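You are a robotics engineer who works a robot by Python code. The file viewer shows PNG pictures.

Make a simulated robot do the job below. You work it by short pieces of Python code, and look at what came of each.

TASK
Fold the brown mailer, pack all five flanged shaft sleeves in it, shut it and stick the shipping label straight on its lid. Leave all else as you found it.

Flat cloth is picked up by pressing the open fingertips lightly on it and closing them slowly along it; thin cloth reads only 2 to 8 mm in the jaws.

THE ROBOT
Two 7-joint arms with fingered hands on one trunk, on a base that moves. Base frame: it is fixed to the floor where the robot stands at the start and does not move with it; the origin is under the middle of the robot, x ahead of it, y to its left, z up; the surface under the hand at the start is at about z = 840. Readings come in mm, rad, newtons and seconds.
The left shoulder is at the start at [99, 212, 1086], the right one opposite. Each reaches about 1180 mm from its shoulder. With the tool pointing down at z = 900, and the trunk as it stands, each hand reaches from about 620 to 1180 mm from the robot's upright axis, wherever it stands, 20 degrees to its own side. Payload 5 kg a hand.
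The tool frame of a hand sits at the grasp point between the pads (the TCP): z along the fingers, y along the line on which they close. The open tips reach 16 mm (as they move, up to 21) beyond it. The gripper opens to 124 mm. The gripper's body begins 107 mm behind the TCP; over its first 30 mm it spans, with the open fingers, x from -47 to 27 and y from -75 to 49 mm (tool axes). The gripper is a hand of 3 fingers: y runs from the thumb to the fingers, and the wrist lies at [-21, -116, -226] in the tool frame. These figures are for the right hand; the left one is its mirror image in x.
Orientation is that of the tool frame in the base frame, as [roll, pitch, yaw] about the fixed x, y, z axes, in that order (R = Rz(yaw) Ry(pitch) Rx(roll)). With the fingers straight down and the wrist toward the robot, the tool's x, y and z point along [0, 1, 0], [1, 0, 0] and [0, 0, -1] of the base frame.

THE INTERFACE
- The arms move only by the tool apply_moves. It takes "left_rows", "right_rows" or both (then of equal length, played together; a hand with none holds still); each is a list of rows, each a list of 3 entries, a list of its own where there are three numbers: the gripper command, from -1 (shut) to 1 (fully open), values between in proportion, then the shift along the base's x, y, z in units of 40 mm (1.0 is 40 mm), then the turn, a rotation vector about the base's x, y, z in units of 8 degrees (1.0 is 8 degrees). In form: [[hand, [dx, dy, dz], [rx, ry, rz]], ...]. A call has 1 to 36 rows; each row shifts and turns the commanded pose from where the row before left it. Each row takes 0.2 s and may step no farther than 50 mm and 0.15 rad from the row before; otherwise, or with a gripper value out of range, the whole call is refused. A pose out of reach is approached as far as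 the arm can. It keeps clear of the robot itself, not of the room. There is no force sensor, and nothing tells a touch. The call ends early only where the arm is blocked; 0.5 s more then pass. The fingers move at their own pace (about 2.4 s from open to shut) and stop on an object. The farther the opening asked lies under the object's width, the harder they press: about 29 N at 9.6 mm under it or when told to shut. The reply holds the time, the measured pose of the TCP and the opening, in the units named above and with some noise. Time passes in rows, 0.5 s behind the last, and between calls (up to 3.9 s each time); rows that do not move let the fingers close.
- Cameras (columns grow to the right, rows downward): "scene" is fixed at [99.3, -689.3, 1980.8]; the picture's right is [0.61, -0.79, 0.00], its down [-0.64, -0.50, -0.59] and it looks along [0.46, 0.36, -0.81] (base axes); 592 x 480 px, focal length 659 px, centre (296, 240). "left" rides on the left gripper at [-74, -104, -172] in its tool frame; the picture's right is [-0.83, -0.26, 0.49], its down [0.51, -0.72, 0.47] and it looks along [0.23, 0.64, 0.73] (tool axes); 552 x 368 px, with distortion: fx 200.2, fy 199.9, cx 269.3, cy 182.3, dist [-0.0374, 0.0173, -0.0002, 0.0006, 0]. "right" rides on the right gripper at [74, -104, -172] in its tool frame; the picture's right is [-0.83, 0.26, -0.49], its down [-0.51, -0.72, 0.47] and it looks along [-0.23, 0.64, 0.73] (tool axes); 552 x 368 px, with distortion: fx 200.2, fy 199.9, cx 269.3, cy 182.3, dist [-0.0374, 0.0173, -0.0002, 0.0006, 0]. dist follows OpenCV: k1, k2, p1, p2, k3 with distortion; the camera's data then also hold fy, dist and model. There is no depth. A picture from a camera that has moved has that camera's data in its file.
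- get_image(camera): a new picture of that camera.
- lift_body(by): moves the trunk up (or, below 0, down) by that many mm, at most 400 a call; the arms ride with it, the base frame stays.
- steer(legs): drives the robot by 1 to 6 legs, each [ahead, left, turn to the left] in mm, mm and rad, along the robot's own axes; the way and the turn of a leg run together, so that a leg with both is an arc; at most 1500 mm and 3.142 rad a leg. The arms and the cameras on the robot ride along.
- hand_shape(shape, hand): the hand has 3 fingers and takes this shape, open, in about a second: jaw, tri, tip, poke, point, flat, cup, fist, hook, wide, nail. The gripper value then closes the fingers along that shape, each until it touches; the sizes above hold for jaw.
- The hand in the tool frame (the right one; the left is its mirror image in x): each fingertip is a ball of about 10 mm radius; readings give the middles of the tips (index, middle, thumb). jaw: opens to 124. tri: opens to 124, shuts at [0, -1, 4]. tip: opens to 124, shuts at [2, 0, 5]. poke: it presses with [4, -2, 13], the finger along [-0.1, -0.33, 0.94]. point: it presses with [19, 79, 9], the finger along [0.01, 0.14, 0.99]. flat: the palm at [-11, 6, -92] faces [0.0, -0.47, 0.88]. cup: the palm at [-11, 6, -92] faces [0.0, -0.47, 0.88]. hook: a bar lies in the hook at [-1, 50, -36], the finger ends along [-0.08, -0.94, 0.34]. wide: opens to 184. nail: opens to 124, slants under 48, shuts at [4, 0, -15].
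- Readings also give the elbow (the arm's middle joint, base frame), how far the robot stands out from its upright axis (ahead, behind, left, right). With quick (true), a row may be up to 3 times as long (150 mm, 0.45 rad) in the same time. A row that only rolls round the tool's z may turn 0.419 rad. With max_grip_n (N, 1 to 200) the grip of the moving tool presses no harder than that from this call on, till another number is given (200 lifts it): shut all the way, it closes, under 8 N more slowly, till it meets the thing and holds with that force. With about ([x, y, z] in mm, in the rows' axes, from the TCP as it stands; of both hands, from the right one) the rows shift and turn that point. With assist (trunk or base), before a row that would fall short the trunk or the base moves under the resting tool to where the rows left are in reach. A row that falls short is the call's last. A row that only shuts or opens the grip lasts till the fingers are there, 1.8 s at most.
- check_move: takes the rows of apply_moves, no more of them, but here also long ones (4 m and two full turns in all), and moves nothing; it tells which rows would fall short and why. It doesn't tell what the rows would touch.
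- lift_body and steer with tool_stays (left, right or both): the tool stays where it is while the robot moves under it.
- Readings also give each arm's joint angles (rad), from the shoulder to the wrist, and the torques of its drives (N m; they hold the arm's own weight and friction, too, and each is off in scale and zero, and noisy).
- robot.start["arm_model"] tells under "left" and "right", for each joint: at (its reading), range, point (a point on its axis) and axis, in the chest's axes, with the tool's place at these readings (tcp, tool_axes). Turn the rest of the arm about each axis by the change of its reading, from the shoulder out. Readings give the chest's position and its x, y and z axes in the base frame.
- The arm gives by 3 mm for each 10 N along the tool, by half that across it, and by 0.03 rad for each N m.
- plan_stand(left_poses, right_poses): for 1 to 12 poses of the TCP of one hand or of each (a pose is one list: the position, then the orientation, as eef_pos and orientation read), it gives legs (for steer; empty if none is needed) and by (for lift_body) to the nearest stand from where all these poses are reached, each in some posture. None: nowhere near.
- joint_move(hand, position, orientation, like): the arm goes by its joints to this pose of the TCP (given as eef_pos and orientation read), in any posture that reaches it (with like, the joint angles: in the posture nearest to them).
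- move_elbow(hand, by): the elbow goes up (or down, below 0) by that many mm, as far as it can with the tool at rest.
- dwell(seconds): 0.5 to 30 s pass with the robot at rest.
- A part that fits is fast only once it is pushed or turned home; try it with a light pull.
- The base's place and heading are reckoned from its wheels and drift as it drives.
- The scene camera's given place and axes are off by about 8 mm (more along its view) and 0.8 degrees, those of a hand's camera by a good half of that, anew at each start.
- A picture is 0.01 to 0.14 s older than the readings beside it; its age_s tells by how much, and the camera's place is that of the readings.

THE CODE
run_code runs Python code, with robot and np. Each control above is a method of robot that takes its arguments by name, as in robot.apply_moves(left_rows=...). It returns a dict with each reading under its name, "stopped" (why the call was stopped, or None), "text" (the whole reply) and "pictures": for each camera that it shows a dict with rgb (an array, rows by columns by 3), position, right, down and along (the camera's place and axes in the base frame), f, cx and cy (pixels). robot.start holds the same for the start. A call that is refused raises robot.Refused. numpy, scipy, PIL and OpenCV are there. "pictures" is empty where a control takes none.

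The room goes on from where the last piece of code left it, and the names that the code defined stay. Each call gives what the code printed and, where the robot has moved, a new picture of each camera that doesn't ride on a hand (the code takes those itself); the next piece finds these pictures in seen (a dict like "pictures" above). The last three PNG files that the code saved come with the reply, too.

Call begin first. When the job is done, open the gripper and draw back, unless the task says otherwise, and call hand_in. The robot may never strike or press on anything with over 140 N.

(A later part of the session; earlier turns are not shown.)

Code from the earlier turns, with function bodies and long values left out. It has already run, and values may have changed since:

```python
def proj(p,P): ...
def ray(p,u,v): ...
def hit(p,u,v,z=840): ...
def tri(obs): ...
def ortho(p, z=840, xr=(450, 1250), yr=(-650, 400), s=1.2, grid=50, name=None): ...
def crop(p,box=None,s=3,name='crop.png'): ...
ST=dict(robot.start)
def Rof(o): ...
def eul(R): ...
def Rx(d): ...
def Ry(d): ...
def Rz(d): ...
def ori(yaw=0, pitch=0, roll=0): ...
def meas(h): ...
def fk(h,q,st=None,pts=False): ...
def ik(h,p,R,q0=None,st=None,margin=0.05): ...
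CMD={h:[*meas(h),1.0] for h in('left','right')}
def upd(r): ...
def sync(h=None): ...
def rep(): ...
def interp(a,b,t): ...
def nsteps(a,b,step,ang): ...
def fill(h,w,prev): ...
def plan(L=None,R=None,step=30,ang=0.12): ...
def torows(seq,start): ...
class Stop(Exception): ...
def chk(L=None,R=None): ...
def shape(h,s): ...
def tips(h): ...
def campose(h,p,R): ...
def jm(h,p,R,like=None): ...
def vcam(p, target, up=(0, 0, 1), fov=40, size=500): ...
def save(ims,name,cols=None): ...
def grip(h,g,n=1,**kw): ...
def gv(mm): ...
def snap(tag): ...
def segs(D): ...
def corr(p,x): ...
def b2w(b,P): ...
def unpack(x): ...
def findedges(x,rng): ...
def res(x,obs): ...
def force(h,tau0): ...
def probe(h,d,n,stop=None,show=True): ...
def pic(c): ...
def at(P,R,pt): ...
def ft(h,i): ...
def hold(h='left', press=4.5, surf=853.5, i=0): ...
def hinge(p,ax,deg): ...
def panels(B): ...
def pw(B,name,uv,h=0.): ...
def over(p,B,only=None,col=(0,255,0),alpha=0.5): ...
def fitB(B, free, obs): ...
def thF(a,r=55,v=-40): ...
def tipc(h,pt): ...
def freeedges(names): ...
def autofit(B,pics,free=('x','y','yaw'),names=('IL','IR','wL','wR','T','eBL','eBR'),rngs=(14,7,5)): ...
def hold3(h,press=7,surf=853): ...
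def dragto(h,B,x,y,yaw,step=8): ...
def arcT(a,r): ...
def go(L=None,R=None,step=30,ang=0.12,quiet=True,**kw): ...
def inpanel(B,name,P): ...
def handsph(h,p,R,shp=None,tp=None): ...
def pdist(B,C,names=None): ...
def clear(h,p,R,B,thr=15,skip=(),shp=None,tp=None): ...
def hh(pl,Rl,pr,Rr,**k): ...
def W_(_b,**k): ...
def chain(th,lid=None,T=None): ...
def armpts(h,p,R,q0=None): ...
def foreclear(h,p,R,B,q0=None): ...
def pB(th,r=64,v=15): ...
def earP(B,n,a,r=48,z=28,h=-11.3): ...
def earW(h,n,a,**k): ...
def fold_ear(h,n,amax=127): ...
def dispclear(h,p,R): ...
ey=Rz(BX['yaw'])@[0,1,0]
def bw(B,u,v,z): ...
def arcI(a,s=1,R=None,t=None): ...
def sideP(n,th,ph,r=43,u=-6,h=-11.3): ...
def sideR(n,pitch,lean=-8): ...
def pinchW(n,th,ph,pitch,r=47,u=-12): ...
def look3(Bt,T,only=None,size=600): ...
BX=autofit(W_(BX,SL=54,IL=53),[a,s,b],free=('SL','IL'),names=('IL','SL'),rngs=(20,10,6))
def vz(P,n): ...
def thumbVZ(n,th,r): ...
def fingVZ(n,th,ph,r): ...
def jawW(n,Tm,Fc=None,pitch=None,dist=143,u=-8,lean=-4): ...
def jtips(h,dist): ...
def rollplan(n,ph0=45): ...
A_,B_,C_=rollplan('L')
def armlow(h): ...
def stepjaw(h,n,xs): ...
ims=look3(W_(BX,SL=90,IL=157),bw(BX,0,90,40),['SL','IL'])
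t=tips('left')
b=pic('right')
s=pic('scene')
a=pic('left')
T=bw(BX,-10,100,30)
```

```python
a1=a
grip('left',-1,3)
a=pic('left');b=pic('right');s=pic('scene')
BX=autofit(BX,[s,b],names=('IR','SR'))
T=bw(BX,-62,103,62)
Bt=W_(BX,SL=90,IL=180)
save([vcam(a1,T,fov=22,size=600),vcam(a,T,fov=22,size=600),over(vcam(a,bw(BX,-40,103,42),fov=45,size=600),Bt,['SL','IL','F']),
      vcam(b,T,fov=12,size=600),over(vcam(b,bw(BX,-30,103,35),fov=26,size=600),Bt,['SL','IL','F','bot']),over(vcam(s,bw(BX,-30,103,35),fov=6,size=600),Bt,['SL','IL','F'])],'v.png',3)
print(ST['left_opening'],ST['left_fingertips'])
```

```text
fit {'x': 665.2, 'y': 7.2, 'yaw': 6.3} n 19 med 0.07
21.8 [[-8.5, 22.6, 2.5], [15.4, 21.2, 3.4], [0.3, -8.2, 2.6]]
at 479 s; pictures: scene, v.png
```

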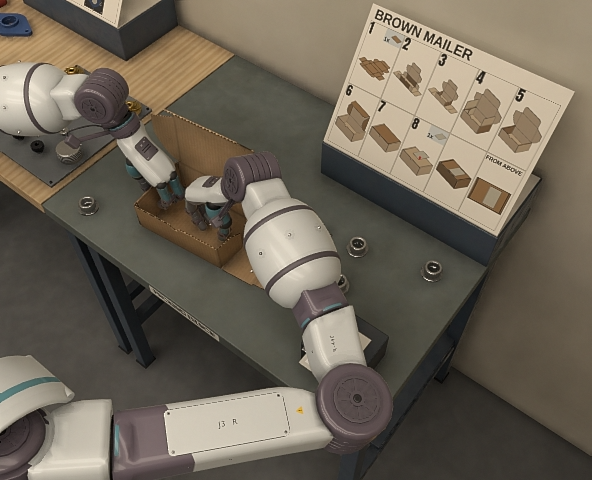

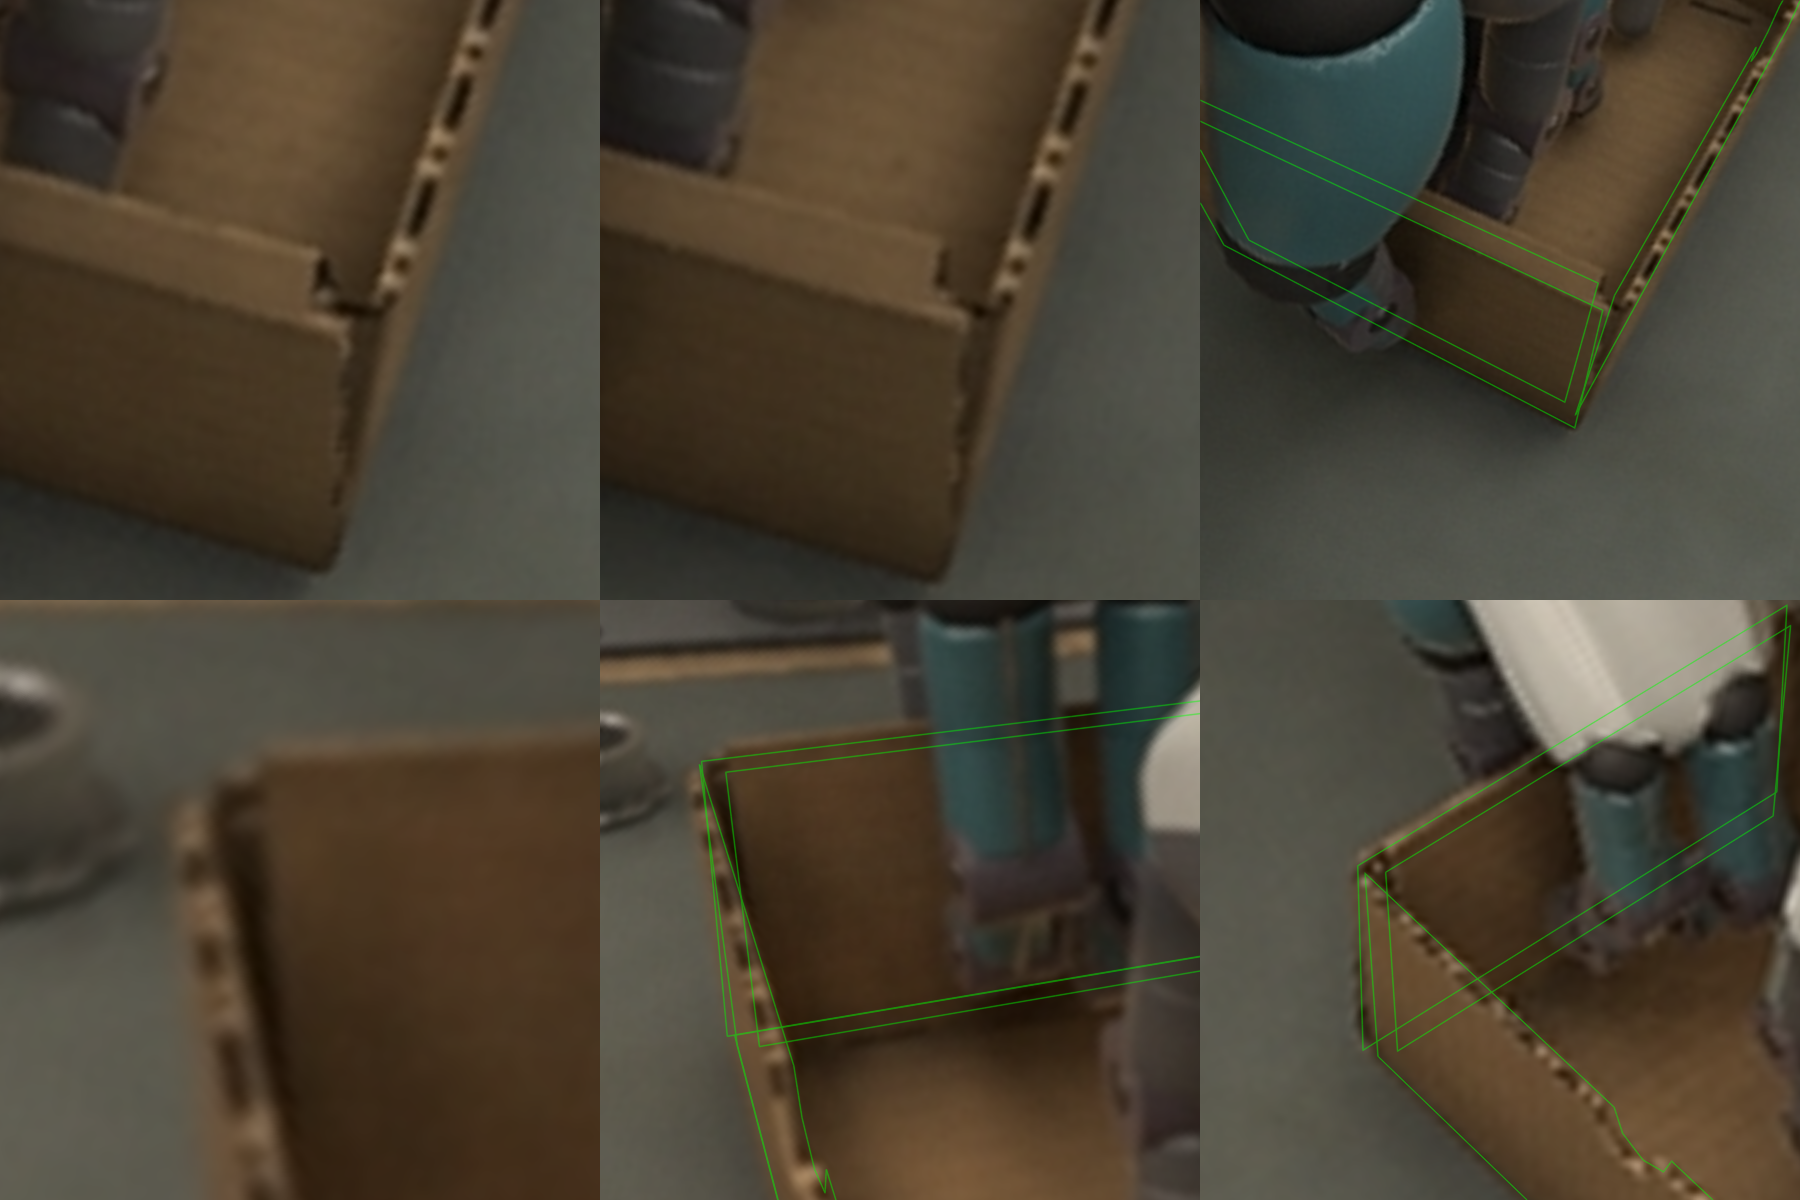

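```python
ey=Rz(BX['yaw'])@[0,1,0]
def st(h,n):
    t=tips(h);print('op',ST[h+'_opening'],'thumb',vz(t[2],n).round(1),'fing',vz(t[0],n).round(1),vz(t[1],n).round(1),'err',(meas(h)[0]-CMD[h][0]).round(1),ST[h+'_fingertips'])
grip('left',gv(26),2)
Rl=sideR('L',-2,0)
go(L=[(bw(BX,-4,106,29),Rl)],step=6);st('left','L')
grip('left',-1,3);st('left','L')
T=bw(BX,-30,103,35);ims=[vcam(pic('right'),T,fov=26,size=650)]
go(L=[(bw(BX,-4,106,14),Rl)],step=2.5);st('left','L')
ims+=[vcam(pic('right'),T,fov=26,size=650),vcam(pic('left'),bw(BX,-62,103,62),fov=22,size=650)]
save(ims,'v.png')
```

```text
op 26.7 thumb [119.2  31.1] fing [84.7 28.5] [83.  28.4] err [-0.4  2.3  3.2] [[-8.5, 23.7, 2.9], [14.9, 25.4, 3.0], [-2.3, -10.8, 1.5]]
op 20.4 thumb [117.9  30.8] fing [90.7 27.7] [89.2 27.8] err [-1.   3.3  2.5] [[-7.9, 18.8, 3.1], [14.6, 20.3, 3.0], [-2.0, -8.5, 1.0]]
op 19.6 thumb [118.3  25.4] fing [95.  23.2] [93.6 23.7] err [-1.4  4.8 12.1] [[-7.3, 16.0, 2.3], [15.0, 17.4, 2.0], [-1.3, -7.4, 0.9]]
at 484 s; pictures: scene, v.png
```

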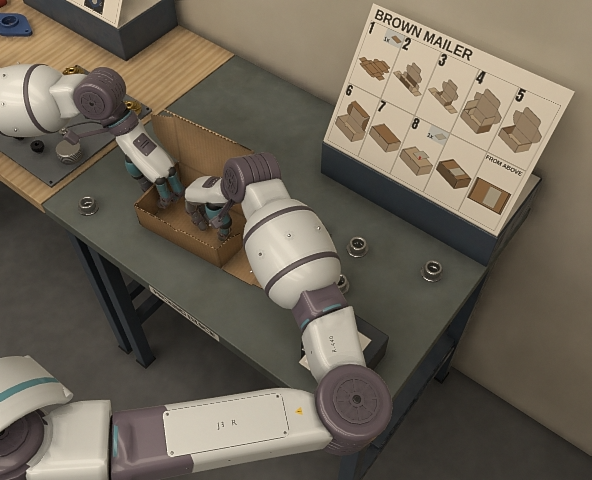

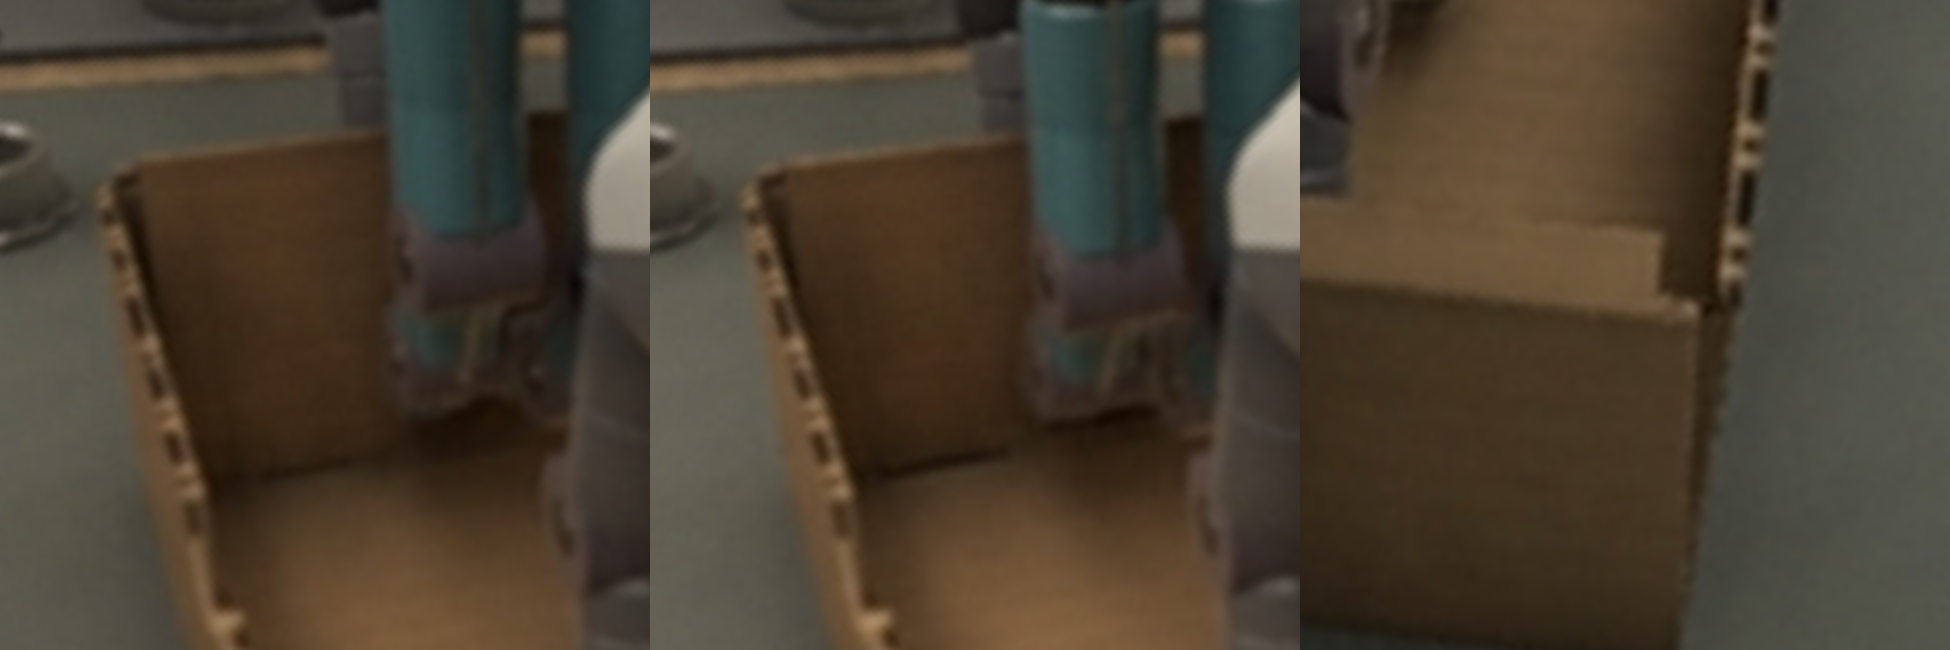

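```python
go(L=[(bw(BX,-4,107,22),Rl)],step=4)
grip('left',gv(45),3);st('left','L')
b=pic('right');s=pic('scene');a=pic('left');T=bw(BX,-10,100,30)
save([vcam(b,T,fov=30,size=650),vcam(s,T,fov=8,size=650),vcam(a,T,fov=55,size=650)],'v.png')
```

```text
op 50.9 thumb [139.4  20.6] fing [71.5 17.6] [69.4 16.6] err [ 0.3 -0.3  1.2] [[-7.9, 35.3, 4.5], [14.5, 37.4, 5.5], [0.1, -32.7, 3.6]]
at 487 s; pictures: scene, v.png
```

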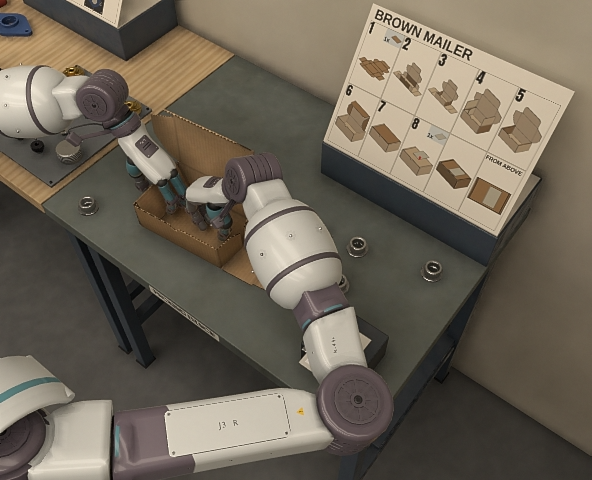

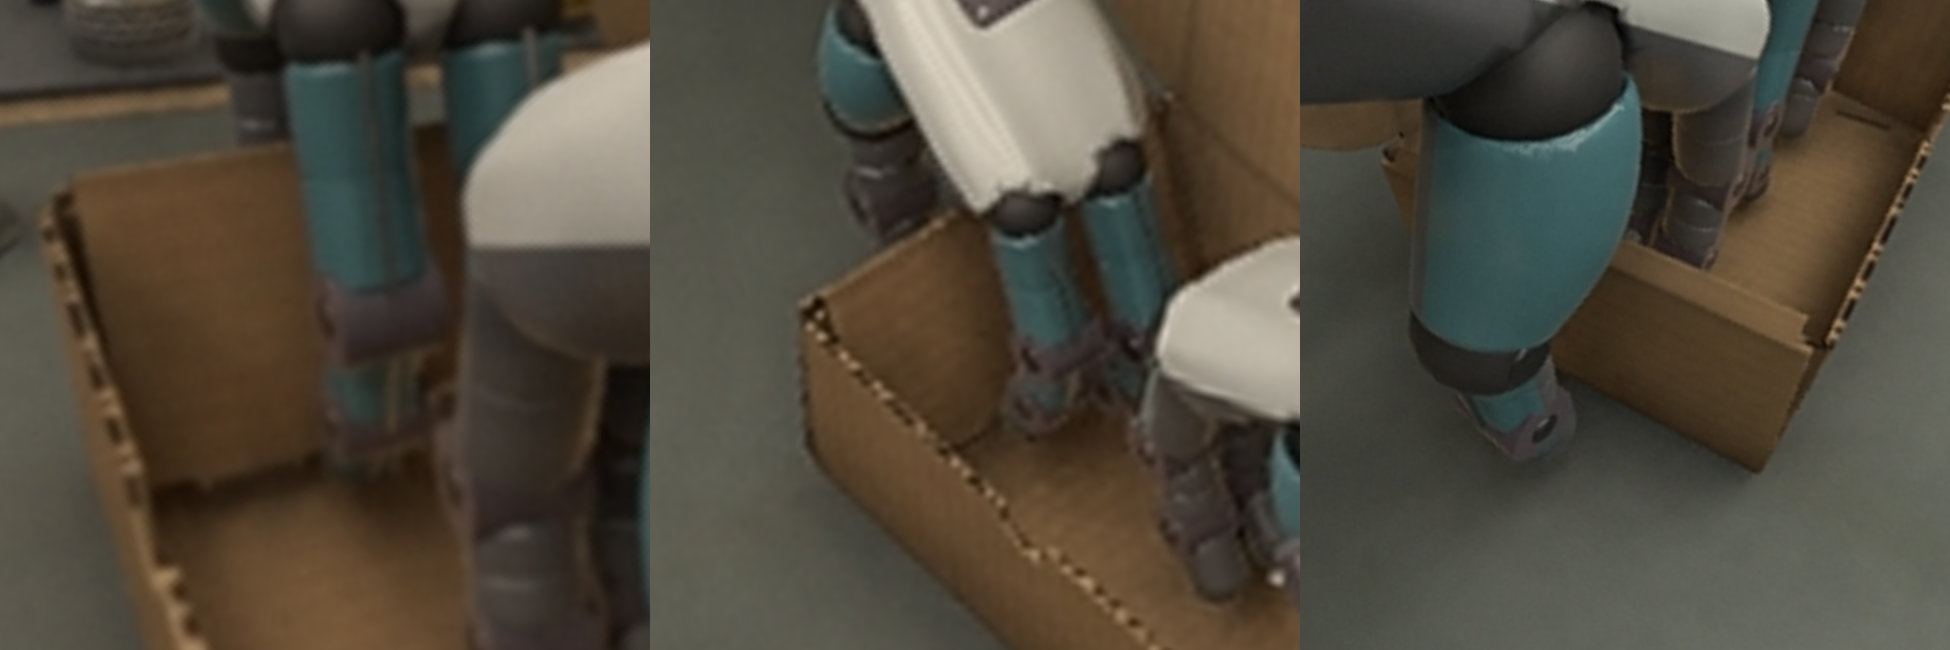

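```python
grip('left',gv(28),2)
go(L=[(bw(BX,24,105,28),Rl)],step=6)
grip('left',-1,3);go(L=[(bw(BX,24,106,22),Rl)],step=3);st('left','L')
go(R=[(CMD['right'][0]+[0,0,20],)],step=6)
go(R=[(bw(BX,-20,-50,110),None,-1)],step=20);grip('right',-1,2)
a=pic('left');b=pic('right');s=pic('scene')
BX=autofit(BX,[s,b],names=('IR','SR'));BX.update(SL=90,IL=180,eFL=90,eBL=90);st('left','L')
Rr=Rz(BX['yaw'])@Ry(-8)@ori(90,0)
for P in(bw(BX,-50,40,130),bw(BX,-48,104,110),bw(BX,-48,104,86)): print(hh(*meas('left'),P,Rr),clear('right',P,Rr,BX,10),foreclear('right',P,Rr,BX))
save([over(vcam(b,bw(BX,0,100,40),fov=45,size=800),BX,['F','B','IL','SL','wL']),over(vcam(s,bw(BX,0,60,60),fov=14,size=800),BX,['F','B','IL','SL','wL'])],'v.png')
```

```text
op 14.2 thumb [117.6  25. ] fing [95.2 23.1] [93.9 24.7] err [1.1 2.8 4.9] [[-9.4, 13.6, 3.3], [15.4, 14.9, 1.8], [-0.5, -8.9, 2.2]]
fit {'x': 662.1, 'y': 6.4, 'yaw': 6.0} n 35 med 0.27
op 14.2 thumb [115.5  24.3] fing [92.6 22.8] [90.7 23.7] err [2.9 0.2 4.2] [[-8.4, 14.0, 2.9], [15.1, 16.0, 2.0], [-0.5, -8.9, 2.2]]
palm/f1:29 [] e0.000 fore-T:70 low 1001
palm/f1:24 [] e0.000 fore-T:54 low 998
palm/palm:27 ['t0-F:4', 't0-eFL:-2', 't1-eFL:4', 't2-eFL:3', 't0-SL:-3', 't1-SL:3', 't2-SL:4', 't0-IL:-1', 't1-IL:3', 't2-IL:2'] e0.000 fore-T:40 low 985
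at 497 s; pictures: scene, v.png
```

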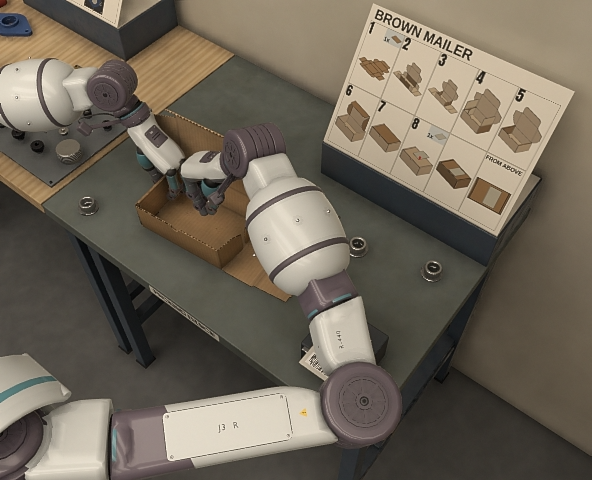

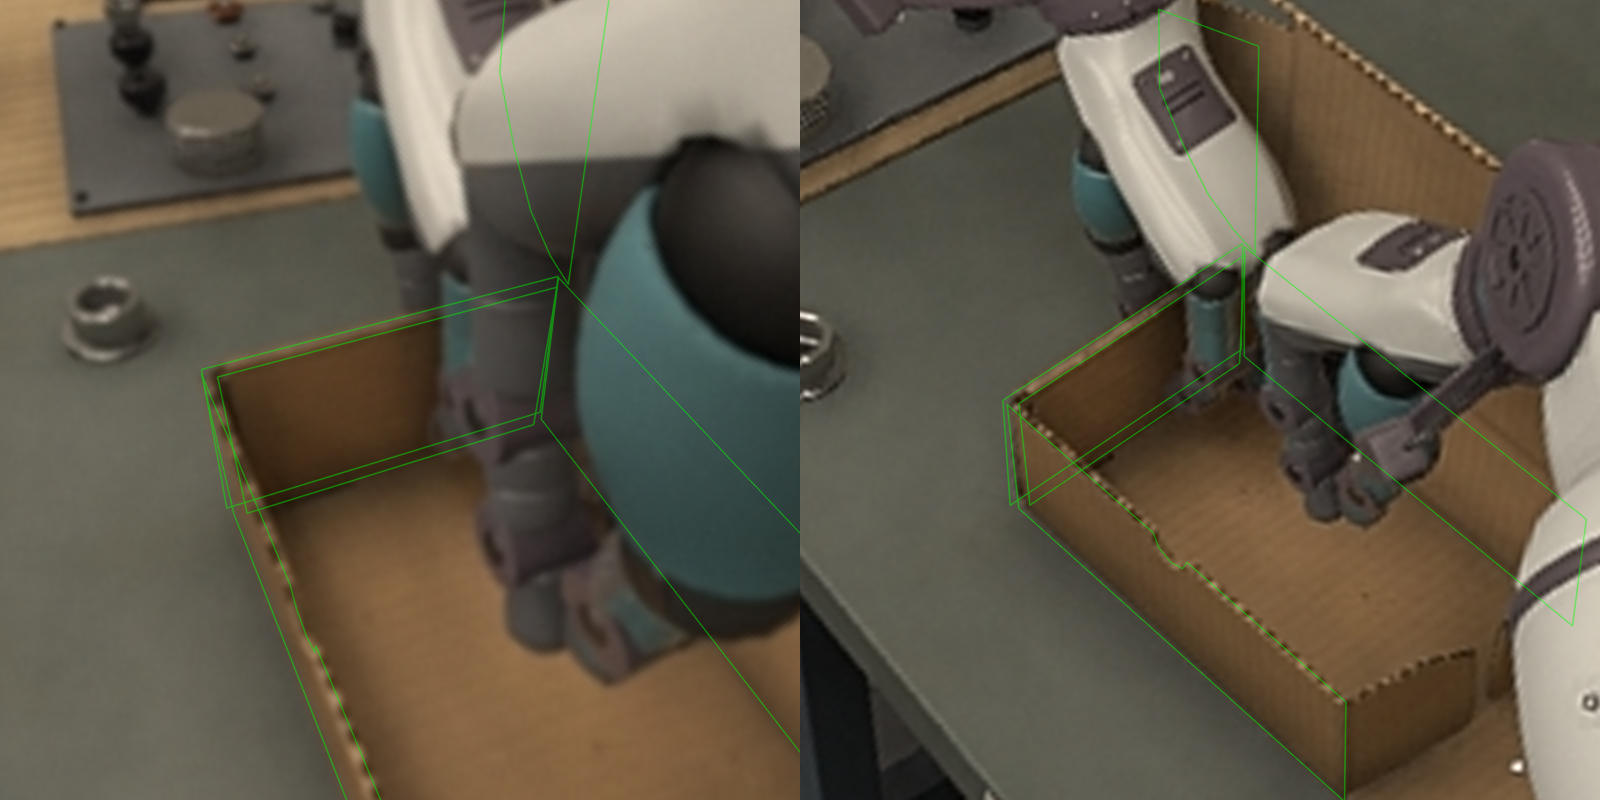

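```python
Bt=autofit(W_(BX,B=86),[s],free=('B',),names=('wL',),rngs=(25,14,7))
save([over(vcam(s,bw(BX,20,20,130),fov=20,size=900),BX,['F','B','lid','T','wL','wR']),over(vcam(a,bw(BX,0,0,150),fov=100,size=900),BX,['F','B','lid','T','wL','wR'])],'v.png')
```

```text
fit {'B': 85.4} n 1 med 0.01
at 497 s; pictures: v.png
```

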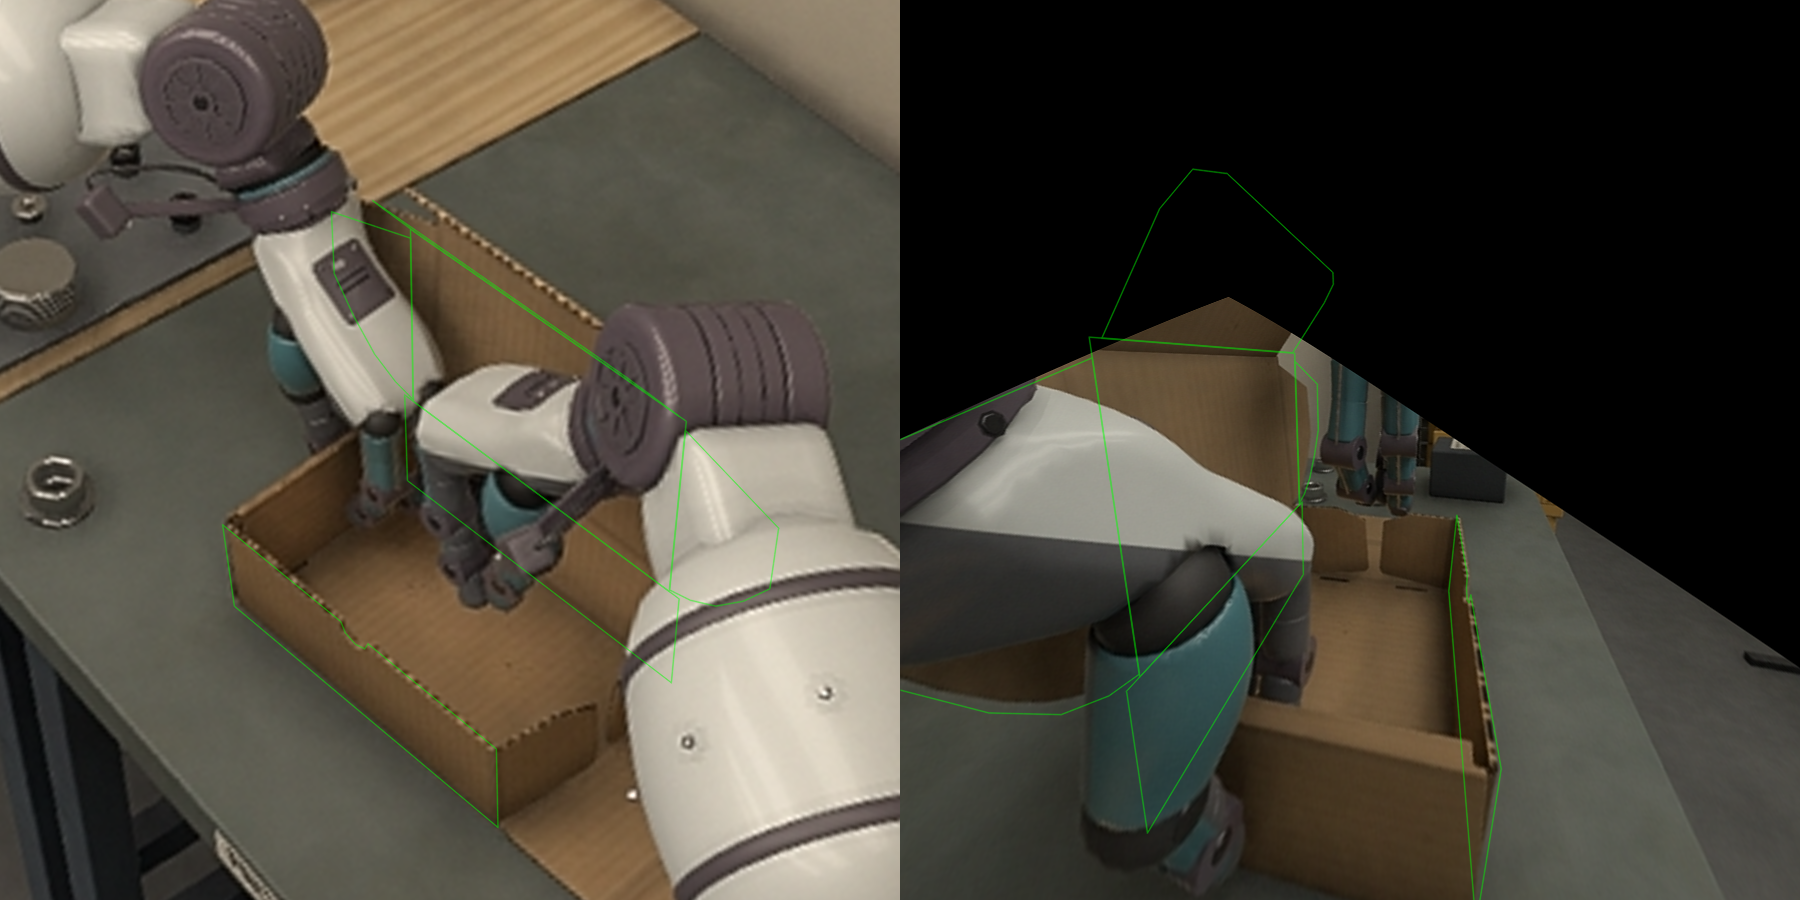

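```python
BX.update(B=87,lid=-2)
t=tips('left');vc=(vz(t[2],'L')[0]+vz(t[0],'L')[0])/2;print(vc)
go(R=[(bw(BX,-50,20,130),Rr),(bw(BX,-44,vc+0.5,110),Rr)],step=20)
go(R=[(bw(BX,-44,vc+0.5,93),Rr)],step=5);st('right','L')
TAU=np.array(ST['right_joint torques']);ims=[]
for k in range(8):
    go(R=[(CMD['right'][0]+[0,0,-3],)]);F=force('right',TAU);print(F.round(1),end=' ');st('right','L')
    if k in(0,4): ims.append(vcam(pic('right'),bw(BX,-35,103,45),fov=40,size=650))
    if F[2]>30:break
ims.append(vcam(pic('right'),bw(BX,-35,103,45),fov=40,size=650));st('left','L')
save(ims,'v.png')
```

```text
104.00970379969309
op 0.0 thumb [101.1  93.4] fing [107.2  89.3] [108.   93.5] err [ 1.6 -2.4  1.7] [[8.8, 5.3, 4.2], [-16.8, 6.1, 3.6], [-3.4, -0.8, 1.8]]
[ 0.2 -0.   0.1] op 0.0 thumb [100.2  90.3] fing [107.1  86.4] [107.9  90.6] err [ 1.  -2.6  1.8] [[8.8, 5.3, 4.2], [-16.8, 6.1, 3.6], [-2.7, -1.6, 1.9]]
[0.6 0.7 2.2] op 0.0 thumb [101.4  88. ] fing [107.1  83.6] [108.4  88.1] err [ 1.2 -2.1  2.3] [[8.9, 4.9, 4.5], [-16.8, 6.1, 3.6], [-2.5, -0.9, 1.7]]
[0.6 0.8 7.3] op 0.0 thumb [100.2  84.2] fing [108.7  81.4] [109.4  84.3] err [-0.6 -0.7  3.1] [[8.9, 4.9, 4.5], [-15.0, 5.5, 5.0], [-2.8, -3.6, 3.3]]
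[ 0.8  0.8 12.8] op 0.0 thumb [100.4  83.7] fing [108.9  80.9] [109.6  83.8] err [-0.5 -0.5  5.6] [[8.9, 4.9, 4.5], [-15.0, 5.5, 5.0], [-2.8, -3.6, 3.3]]
[-0.2 -0.1 17.4] op 0.0 thumb [99.1 84.3] fing [107.6  81. ] [108.2  83.9] err [ 1.8 -1.6  8.7] [[8.9, 4.9, 4.5], [-15.0, 5.5, 5.0], [-3.2, -3.6, 2.9]]
[-0.   2.  20.1] op 0.0 thumb [98.9 84.1] fing [107.4  80.8] [108.   83.7] err [ 1.7 -1.8 11.5] [[8.9, 4.9, 4.5], [-15.0, 5.5, 5.0], [-3.2, -3.6, 2.9]]
[-1.5  1.4 27. ] op 0.0 thumb [99.  83.8] fing [107.5  80.5] [108.1  83.5] err [ 1.7 -1.7 14.2] [[8.9, 4.9, 4.5], [-15.0, 5.5, 5.0], [-3.2, -3.6, 2.9]]
[-0.2  4.  30.2] op 0.0 thumb [97.5 83.8] fing [106.9  80.2] [109.   83.1] err [ 0.3 -1.3 17.2] [[9.2, 3.7, 4.8], [-16.0, 5.8, 5.5], [-4.0, -5.7, 3.0]]
op 14.7 thumb [115.9  24.3] fing [92.4 22.4] [91.2 25.1] err [2.5 0.  3.8] [[-8.4, 14.0, 2.9], [15.7, 15.2, 0.3], [0.1, -9.5, 1.8]]
at 508 s; pictures: scene, v.png
```

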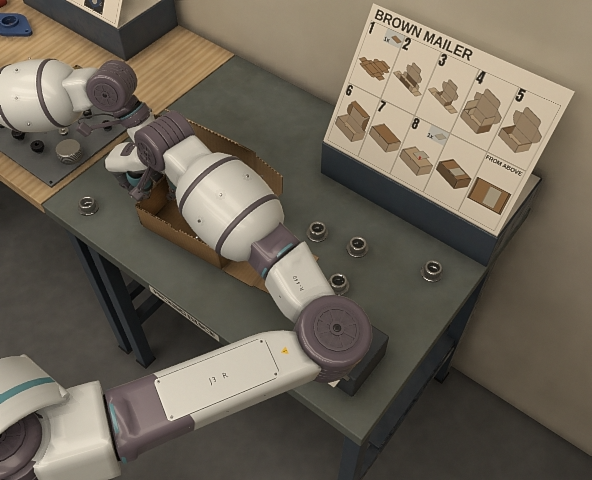

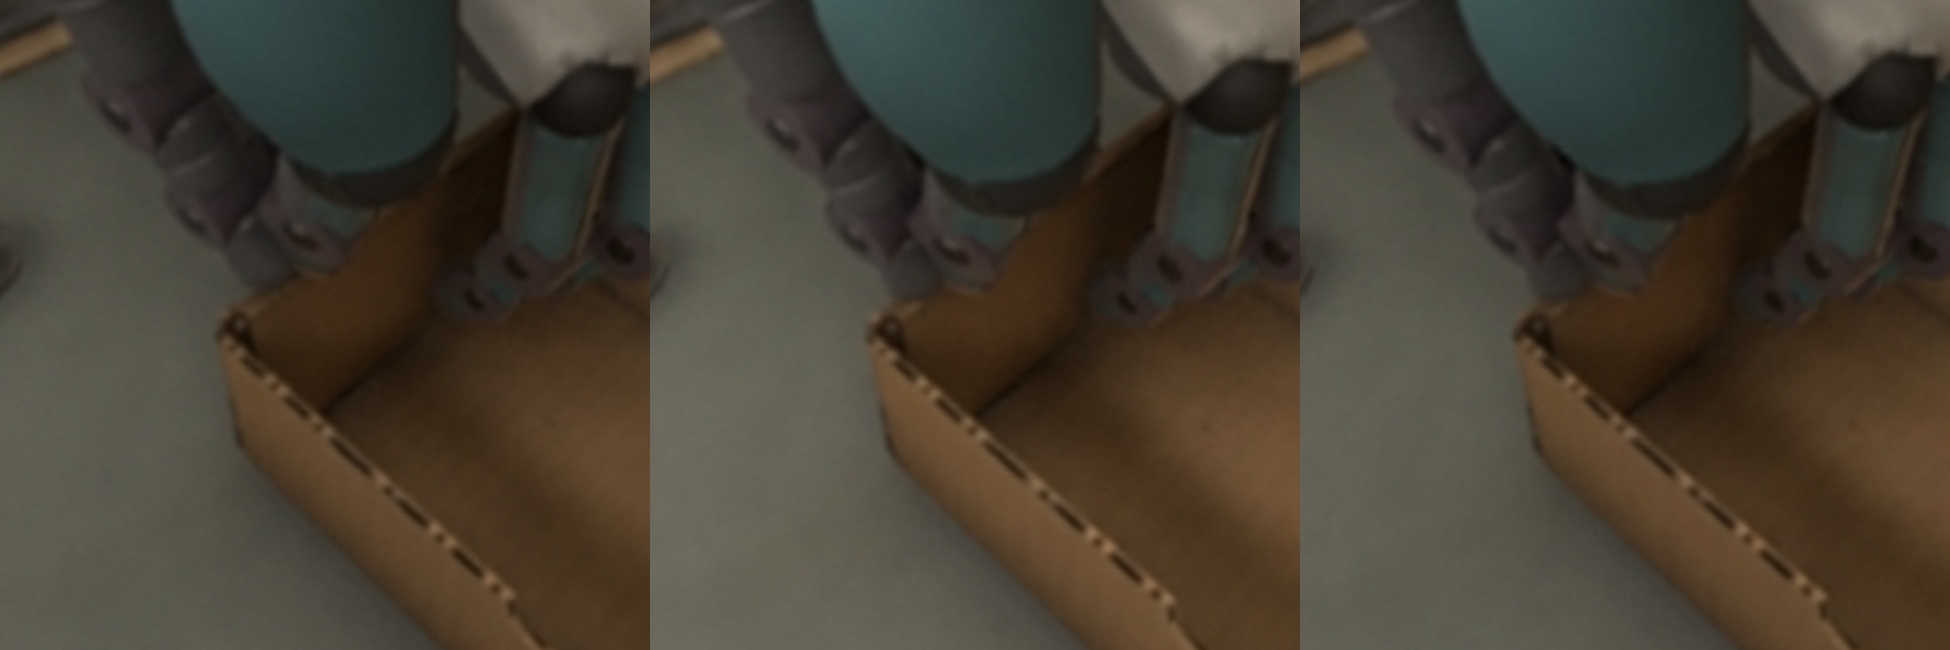

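```python
b=pic('right');a=pic('left')
Bt=W_(BX,SL=90,IL=180)
save([vcam(b,bw(BX,-64,104,70),fov=11,size=600),vcam(b,bw(BX,-30,102,3),fov=14,size=600),vcam(a,bw(BX,-60,104,68),fov=20,size=600),
over(vcam(b,bw(BX,-64,104,70),fov=11,size=600),Bt),over(vcam(b,bw(BX,-30,102,3),fov=14,size=600),Bt,['sl0L','sl1L','IL']),over(vcam(a,bw(BX,-60,104,68),fov=20,size=600),Bt)],'v.png',3)
```

```text
at 508 s; pictures: v.png
```

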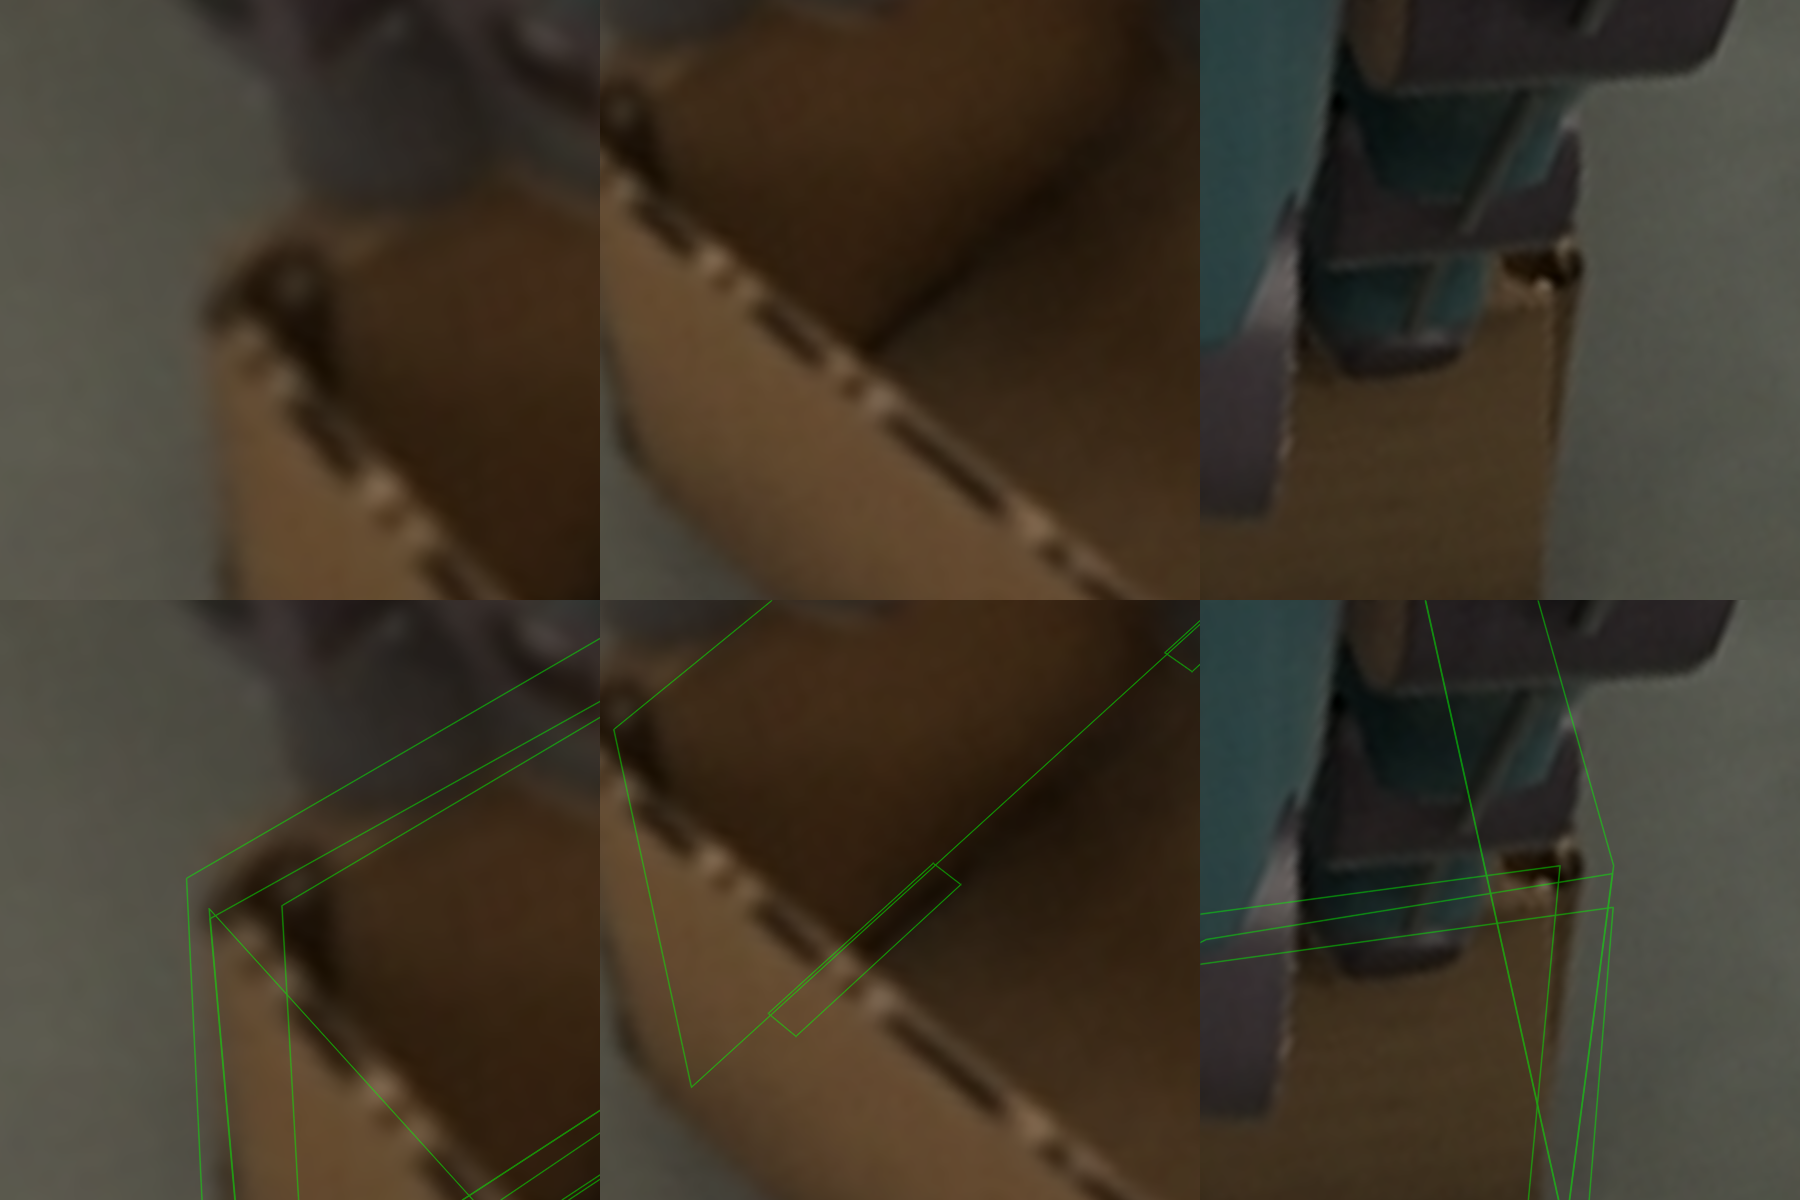

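```python
go(R=[(CMD['right'][0]+[0,0,24],)],step=6)
Rr=Rz(BX['yaw'])@Ry(-3)@ori(90,0)
go(R=[(bw(BX,-44,vc-4.5,94),Rr)],step=5);st('right','L')
TAU=np.array(ST['right_joint torques']);ims=[]
go(R=[(bw(BX,-44,vc-4.5,79),Rr)],step=2);print(force('right',TAU).round(1));st('right','L')
T=bw(BX,-35,103,40);ims.append(vcam(pic('right'),T,fov=30,size=600))
for mm in(10,16,22):
    grip('left',gv(mm),2);st('left','L');st('right','L')
    ims.append(vcam(pic('right'),T,fov=30,size=600))
save(ims,'v.png',2)
```

```text
op 0.0 thumb [91.7 94. ] fing [99.4 91.8] [103.4  93.5] err [ 1.4 -2.   2.8] [[9.6, 2.0, 4.5], [-16.3, 5.9, 4.2], [-4.4, -5.7, 3.0]]
[ 0.5  3.5 20.2]
op 0.0 thumb [93.8 87.8] fing [103.6  86.4] [104.8  88. ] err [ 1.7  0.  12. ] [[8.8, 4.2, 4.2], [-14.9, 5.4, 3.8], [-2.6, -5.6, 3.3]]
op 14.1 thumb [115.4  25.5] fing [92.4 21.6] [90.4 25.6] err [0.8 0.  4.6] [[-8.3, 14.2, 4.5], [14.6, 16.2, 0.6], [0.4, -8.8, 1.4]]
op 0.0 thumb [93.8 87.4] fing [102.4  85.8] [102.9  87. ] err [ 1.  -1.  10.6] [[7.7, 3.9, 3.4], [-15.8, 4.5, 3.5], [-4.4, -4.7, 2.4]]
op 15.3 thumb [117.8  18.6] fing [89.3 17.4] [90.2 20. ] err [-0.4  0.   0.3] [[-8.9, 17.4, 4.3], [16.6, 16.6, 1.8], [-1.0, -11.0, 4.0]]
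op 0.0 thumb [94.4 87.5] fing [103.   85.5] [106.   85.7] err [ 0.9  0.2 10.4] [[8.4, 3.3, 3.5], [-14.8, 6.4, 4.5], [-4.5, -5.3, 2.1]]
op 19.5 thumb [120.   19.9] fing [87.8 17.4] [90. 20.] err [-0.5 -0.2  0.3] [[-8.3, 18.8, 4.3], [16.6, 16.6, 1.8], [0.3, -13.5, 2.8]]
op 0.0 thumb [95.8 87.7] fing [102.8  85.4] [105.7  85.5] err [ 0.6  0.  10.3] [[8.4, 3.3, 3.5], [-15.5, 6.2, 4.6], [-3.6, -3.7, 1.7]]
at 517 s; pictures: scene, v.png
```

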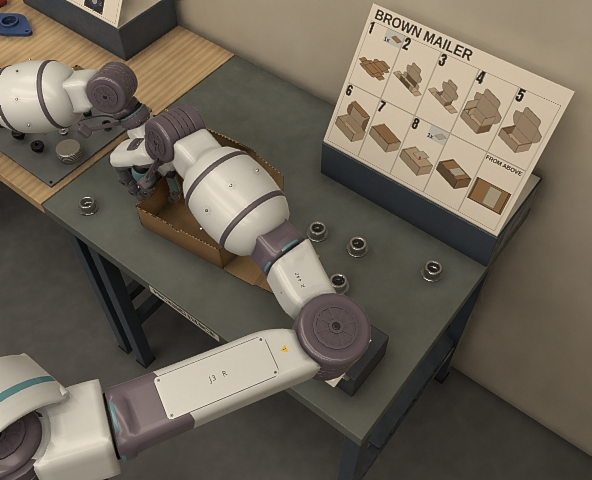

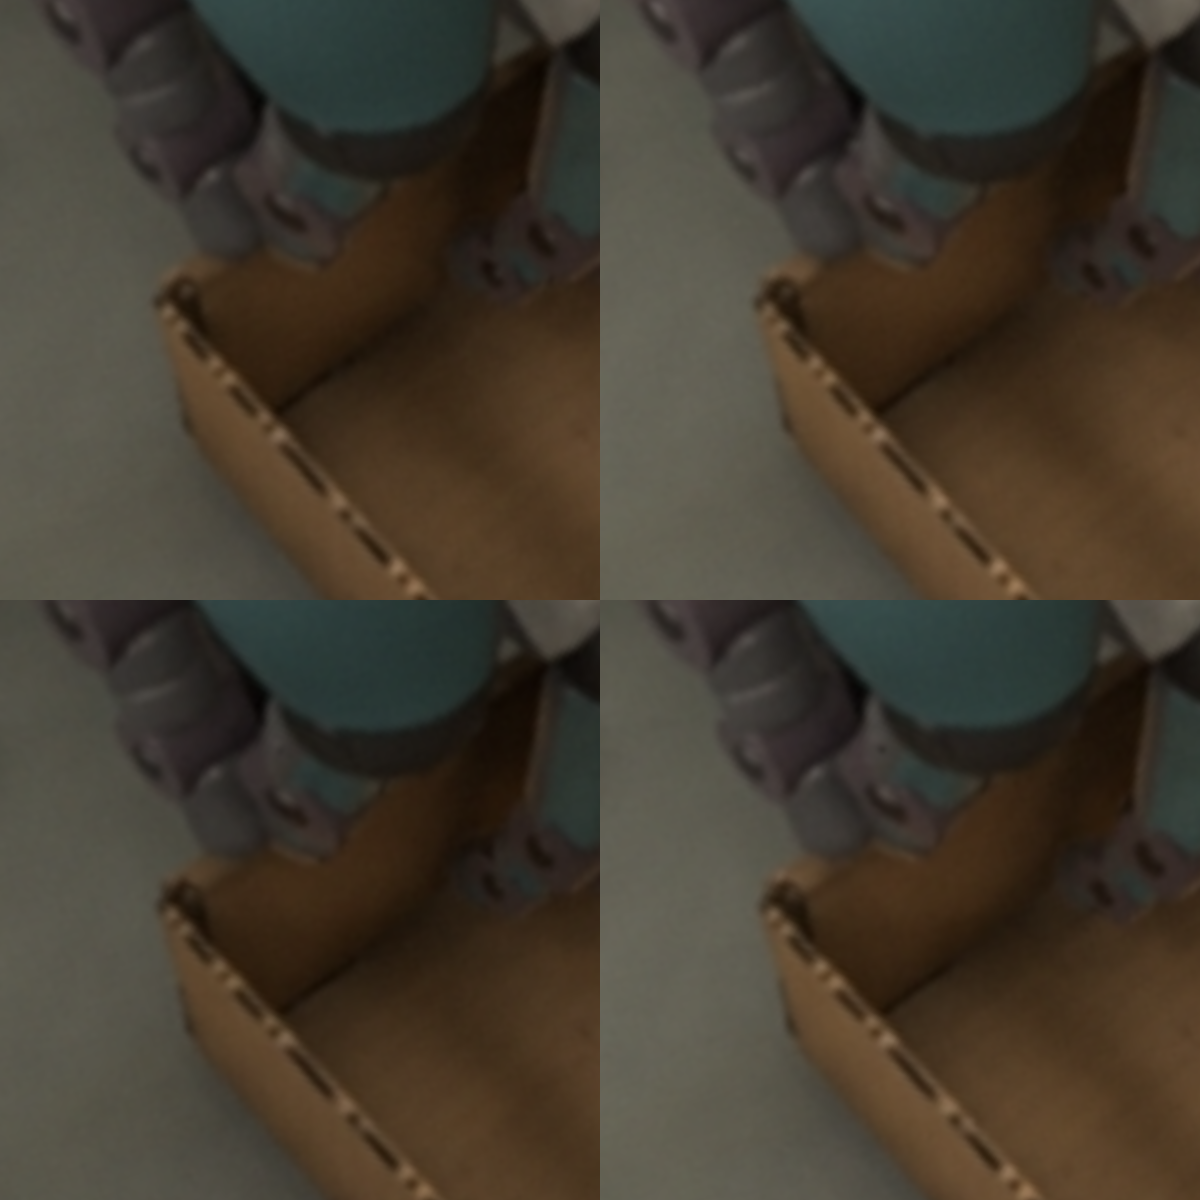

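```python
ims=[]
for k in range(6):
    go(R=[(CMD['right'][0]+[0,0,-3],)]);F=force('right',TAU);print(F.round(1),end=' ');st('right','L')
    if k in(2,5): ims.append(vcam(pic('right'),T,fov=30,size=700))
    if F[2]>46:break
st('left','L');save(ims,'v.png')
```

```text
[ 0.1  4.4 24.3] op 0.0 thumb [94.2 86.5] fing [102.5  83.7] [105.2  84.3] err [-0.  -0.6 12.1] [[8.0, 3.5, 4.1], [-15.5, 6.2, 4.6], [-5.6, -4.8, 1.8]]
[ 3.2  6.1 30.2] op 0.0 thumb [98.1 87. ] fing [104.1  84.4] [106.9  84.4] err [ 1.3  2.3 15.6] [[8.7, 2.3, 3.8], [-16.7, 5.2, 5.1], [-4.4, -3.6, 1.8]]
[-0.4  5.  34.2] op 0.0 thumb [96.2 87.3] fing [102.1  86.1] [106.6  86.1] err [ 0.1  1.5 19.2] [[8.5, 1.0, 2.7], [-16.7, 5.5, 4.0], [-4.9, -4.9, 2.1]]
[ 3.3  5.2 38. ] op 0.0 thumb [94.2 85.4] fing [99.  82.8] [106.2  84.3] err [ 0.9  0.3 21. ] [[8.9, -0.9, 4.8], [-15.9, 6.4, 4.6], [-5.2, -5.6, 2.8]]
[ 4.4 10.8 41.1] op 0.0 thumb [95.6 84.9] fing [102.5  81.6] [108.1  84.3] err [ 0.7  1.9 22.6] [[8.6, 1.0, 4.5], [-15.8, 6.7, 3.4], [-4.9, -5.8, 1.9]]
[ 3.8  8.  47.9] op 0.0 thumb [96.1 84.7] fing [101.7  82.2] [108.6  84.1] err [ 0.6  2.4 25.4] [[9.4, -0.3, 3.7], [-15.8, 6.7, 3.4], [-4.9, -5.8, 1.9]]
op 18.5 thumb [120.4  21.1] fing [88.9 19.3] [91.5 22.1] err [-2.   0.   1.5] [[-7.9, 18.0, 3.6], [15.8, 15.4, 1.0], [0.3, -13.5, 2.8]]
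at 523 s; pictures: scene, v.png
```

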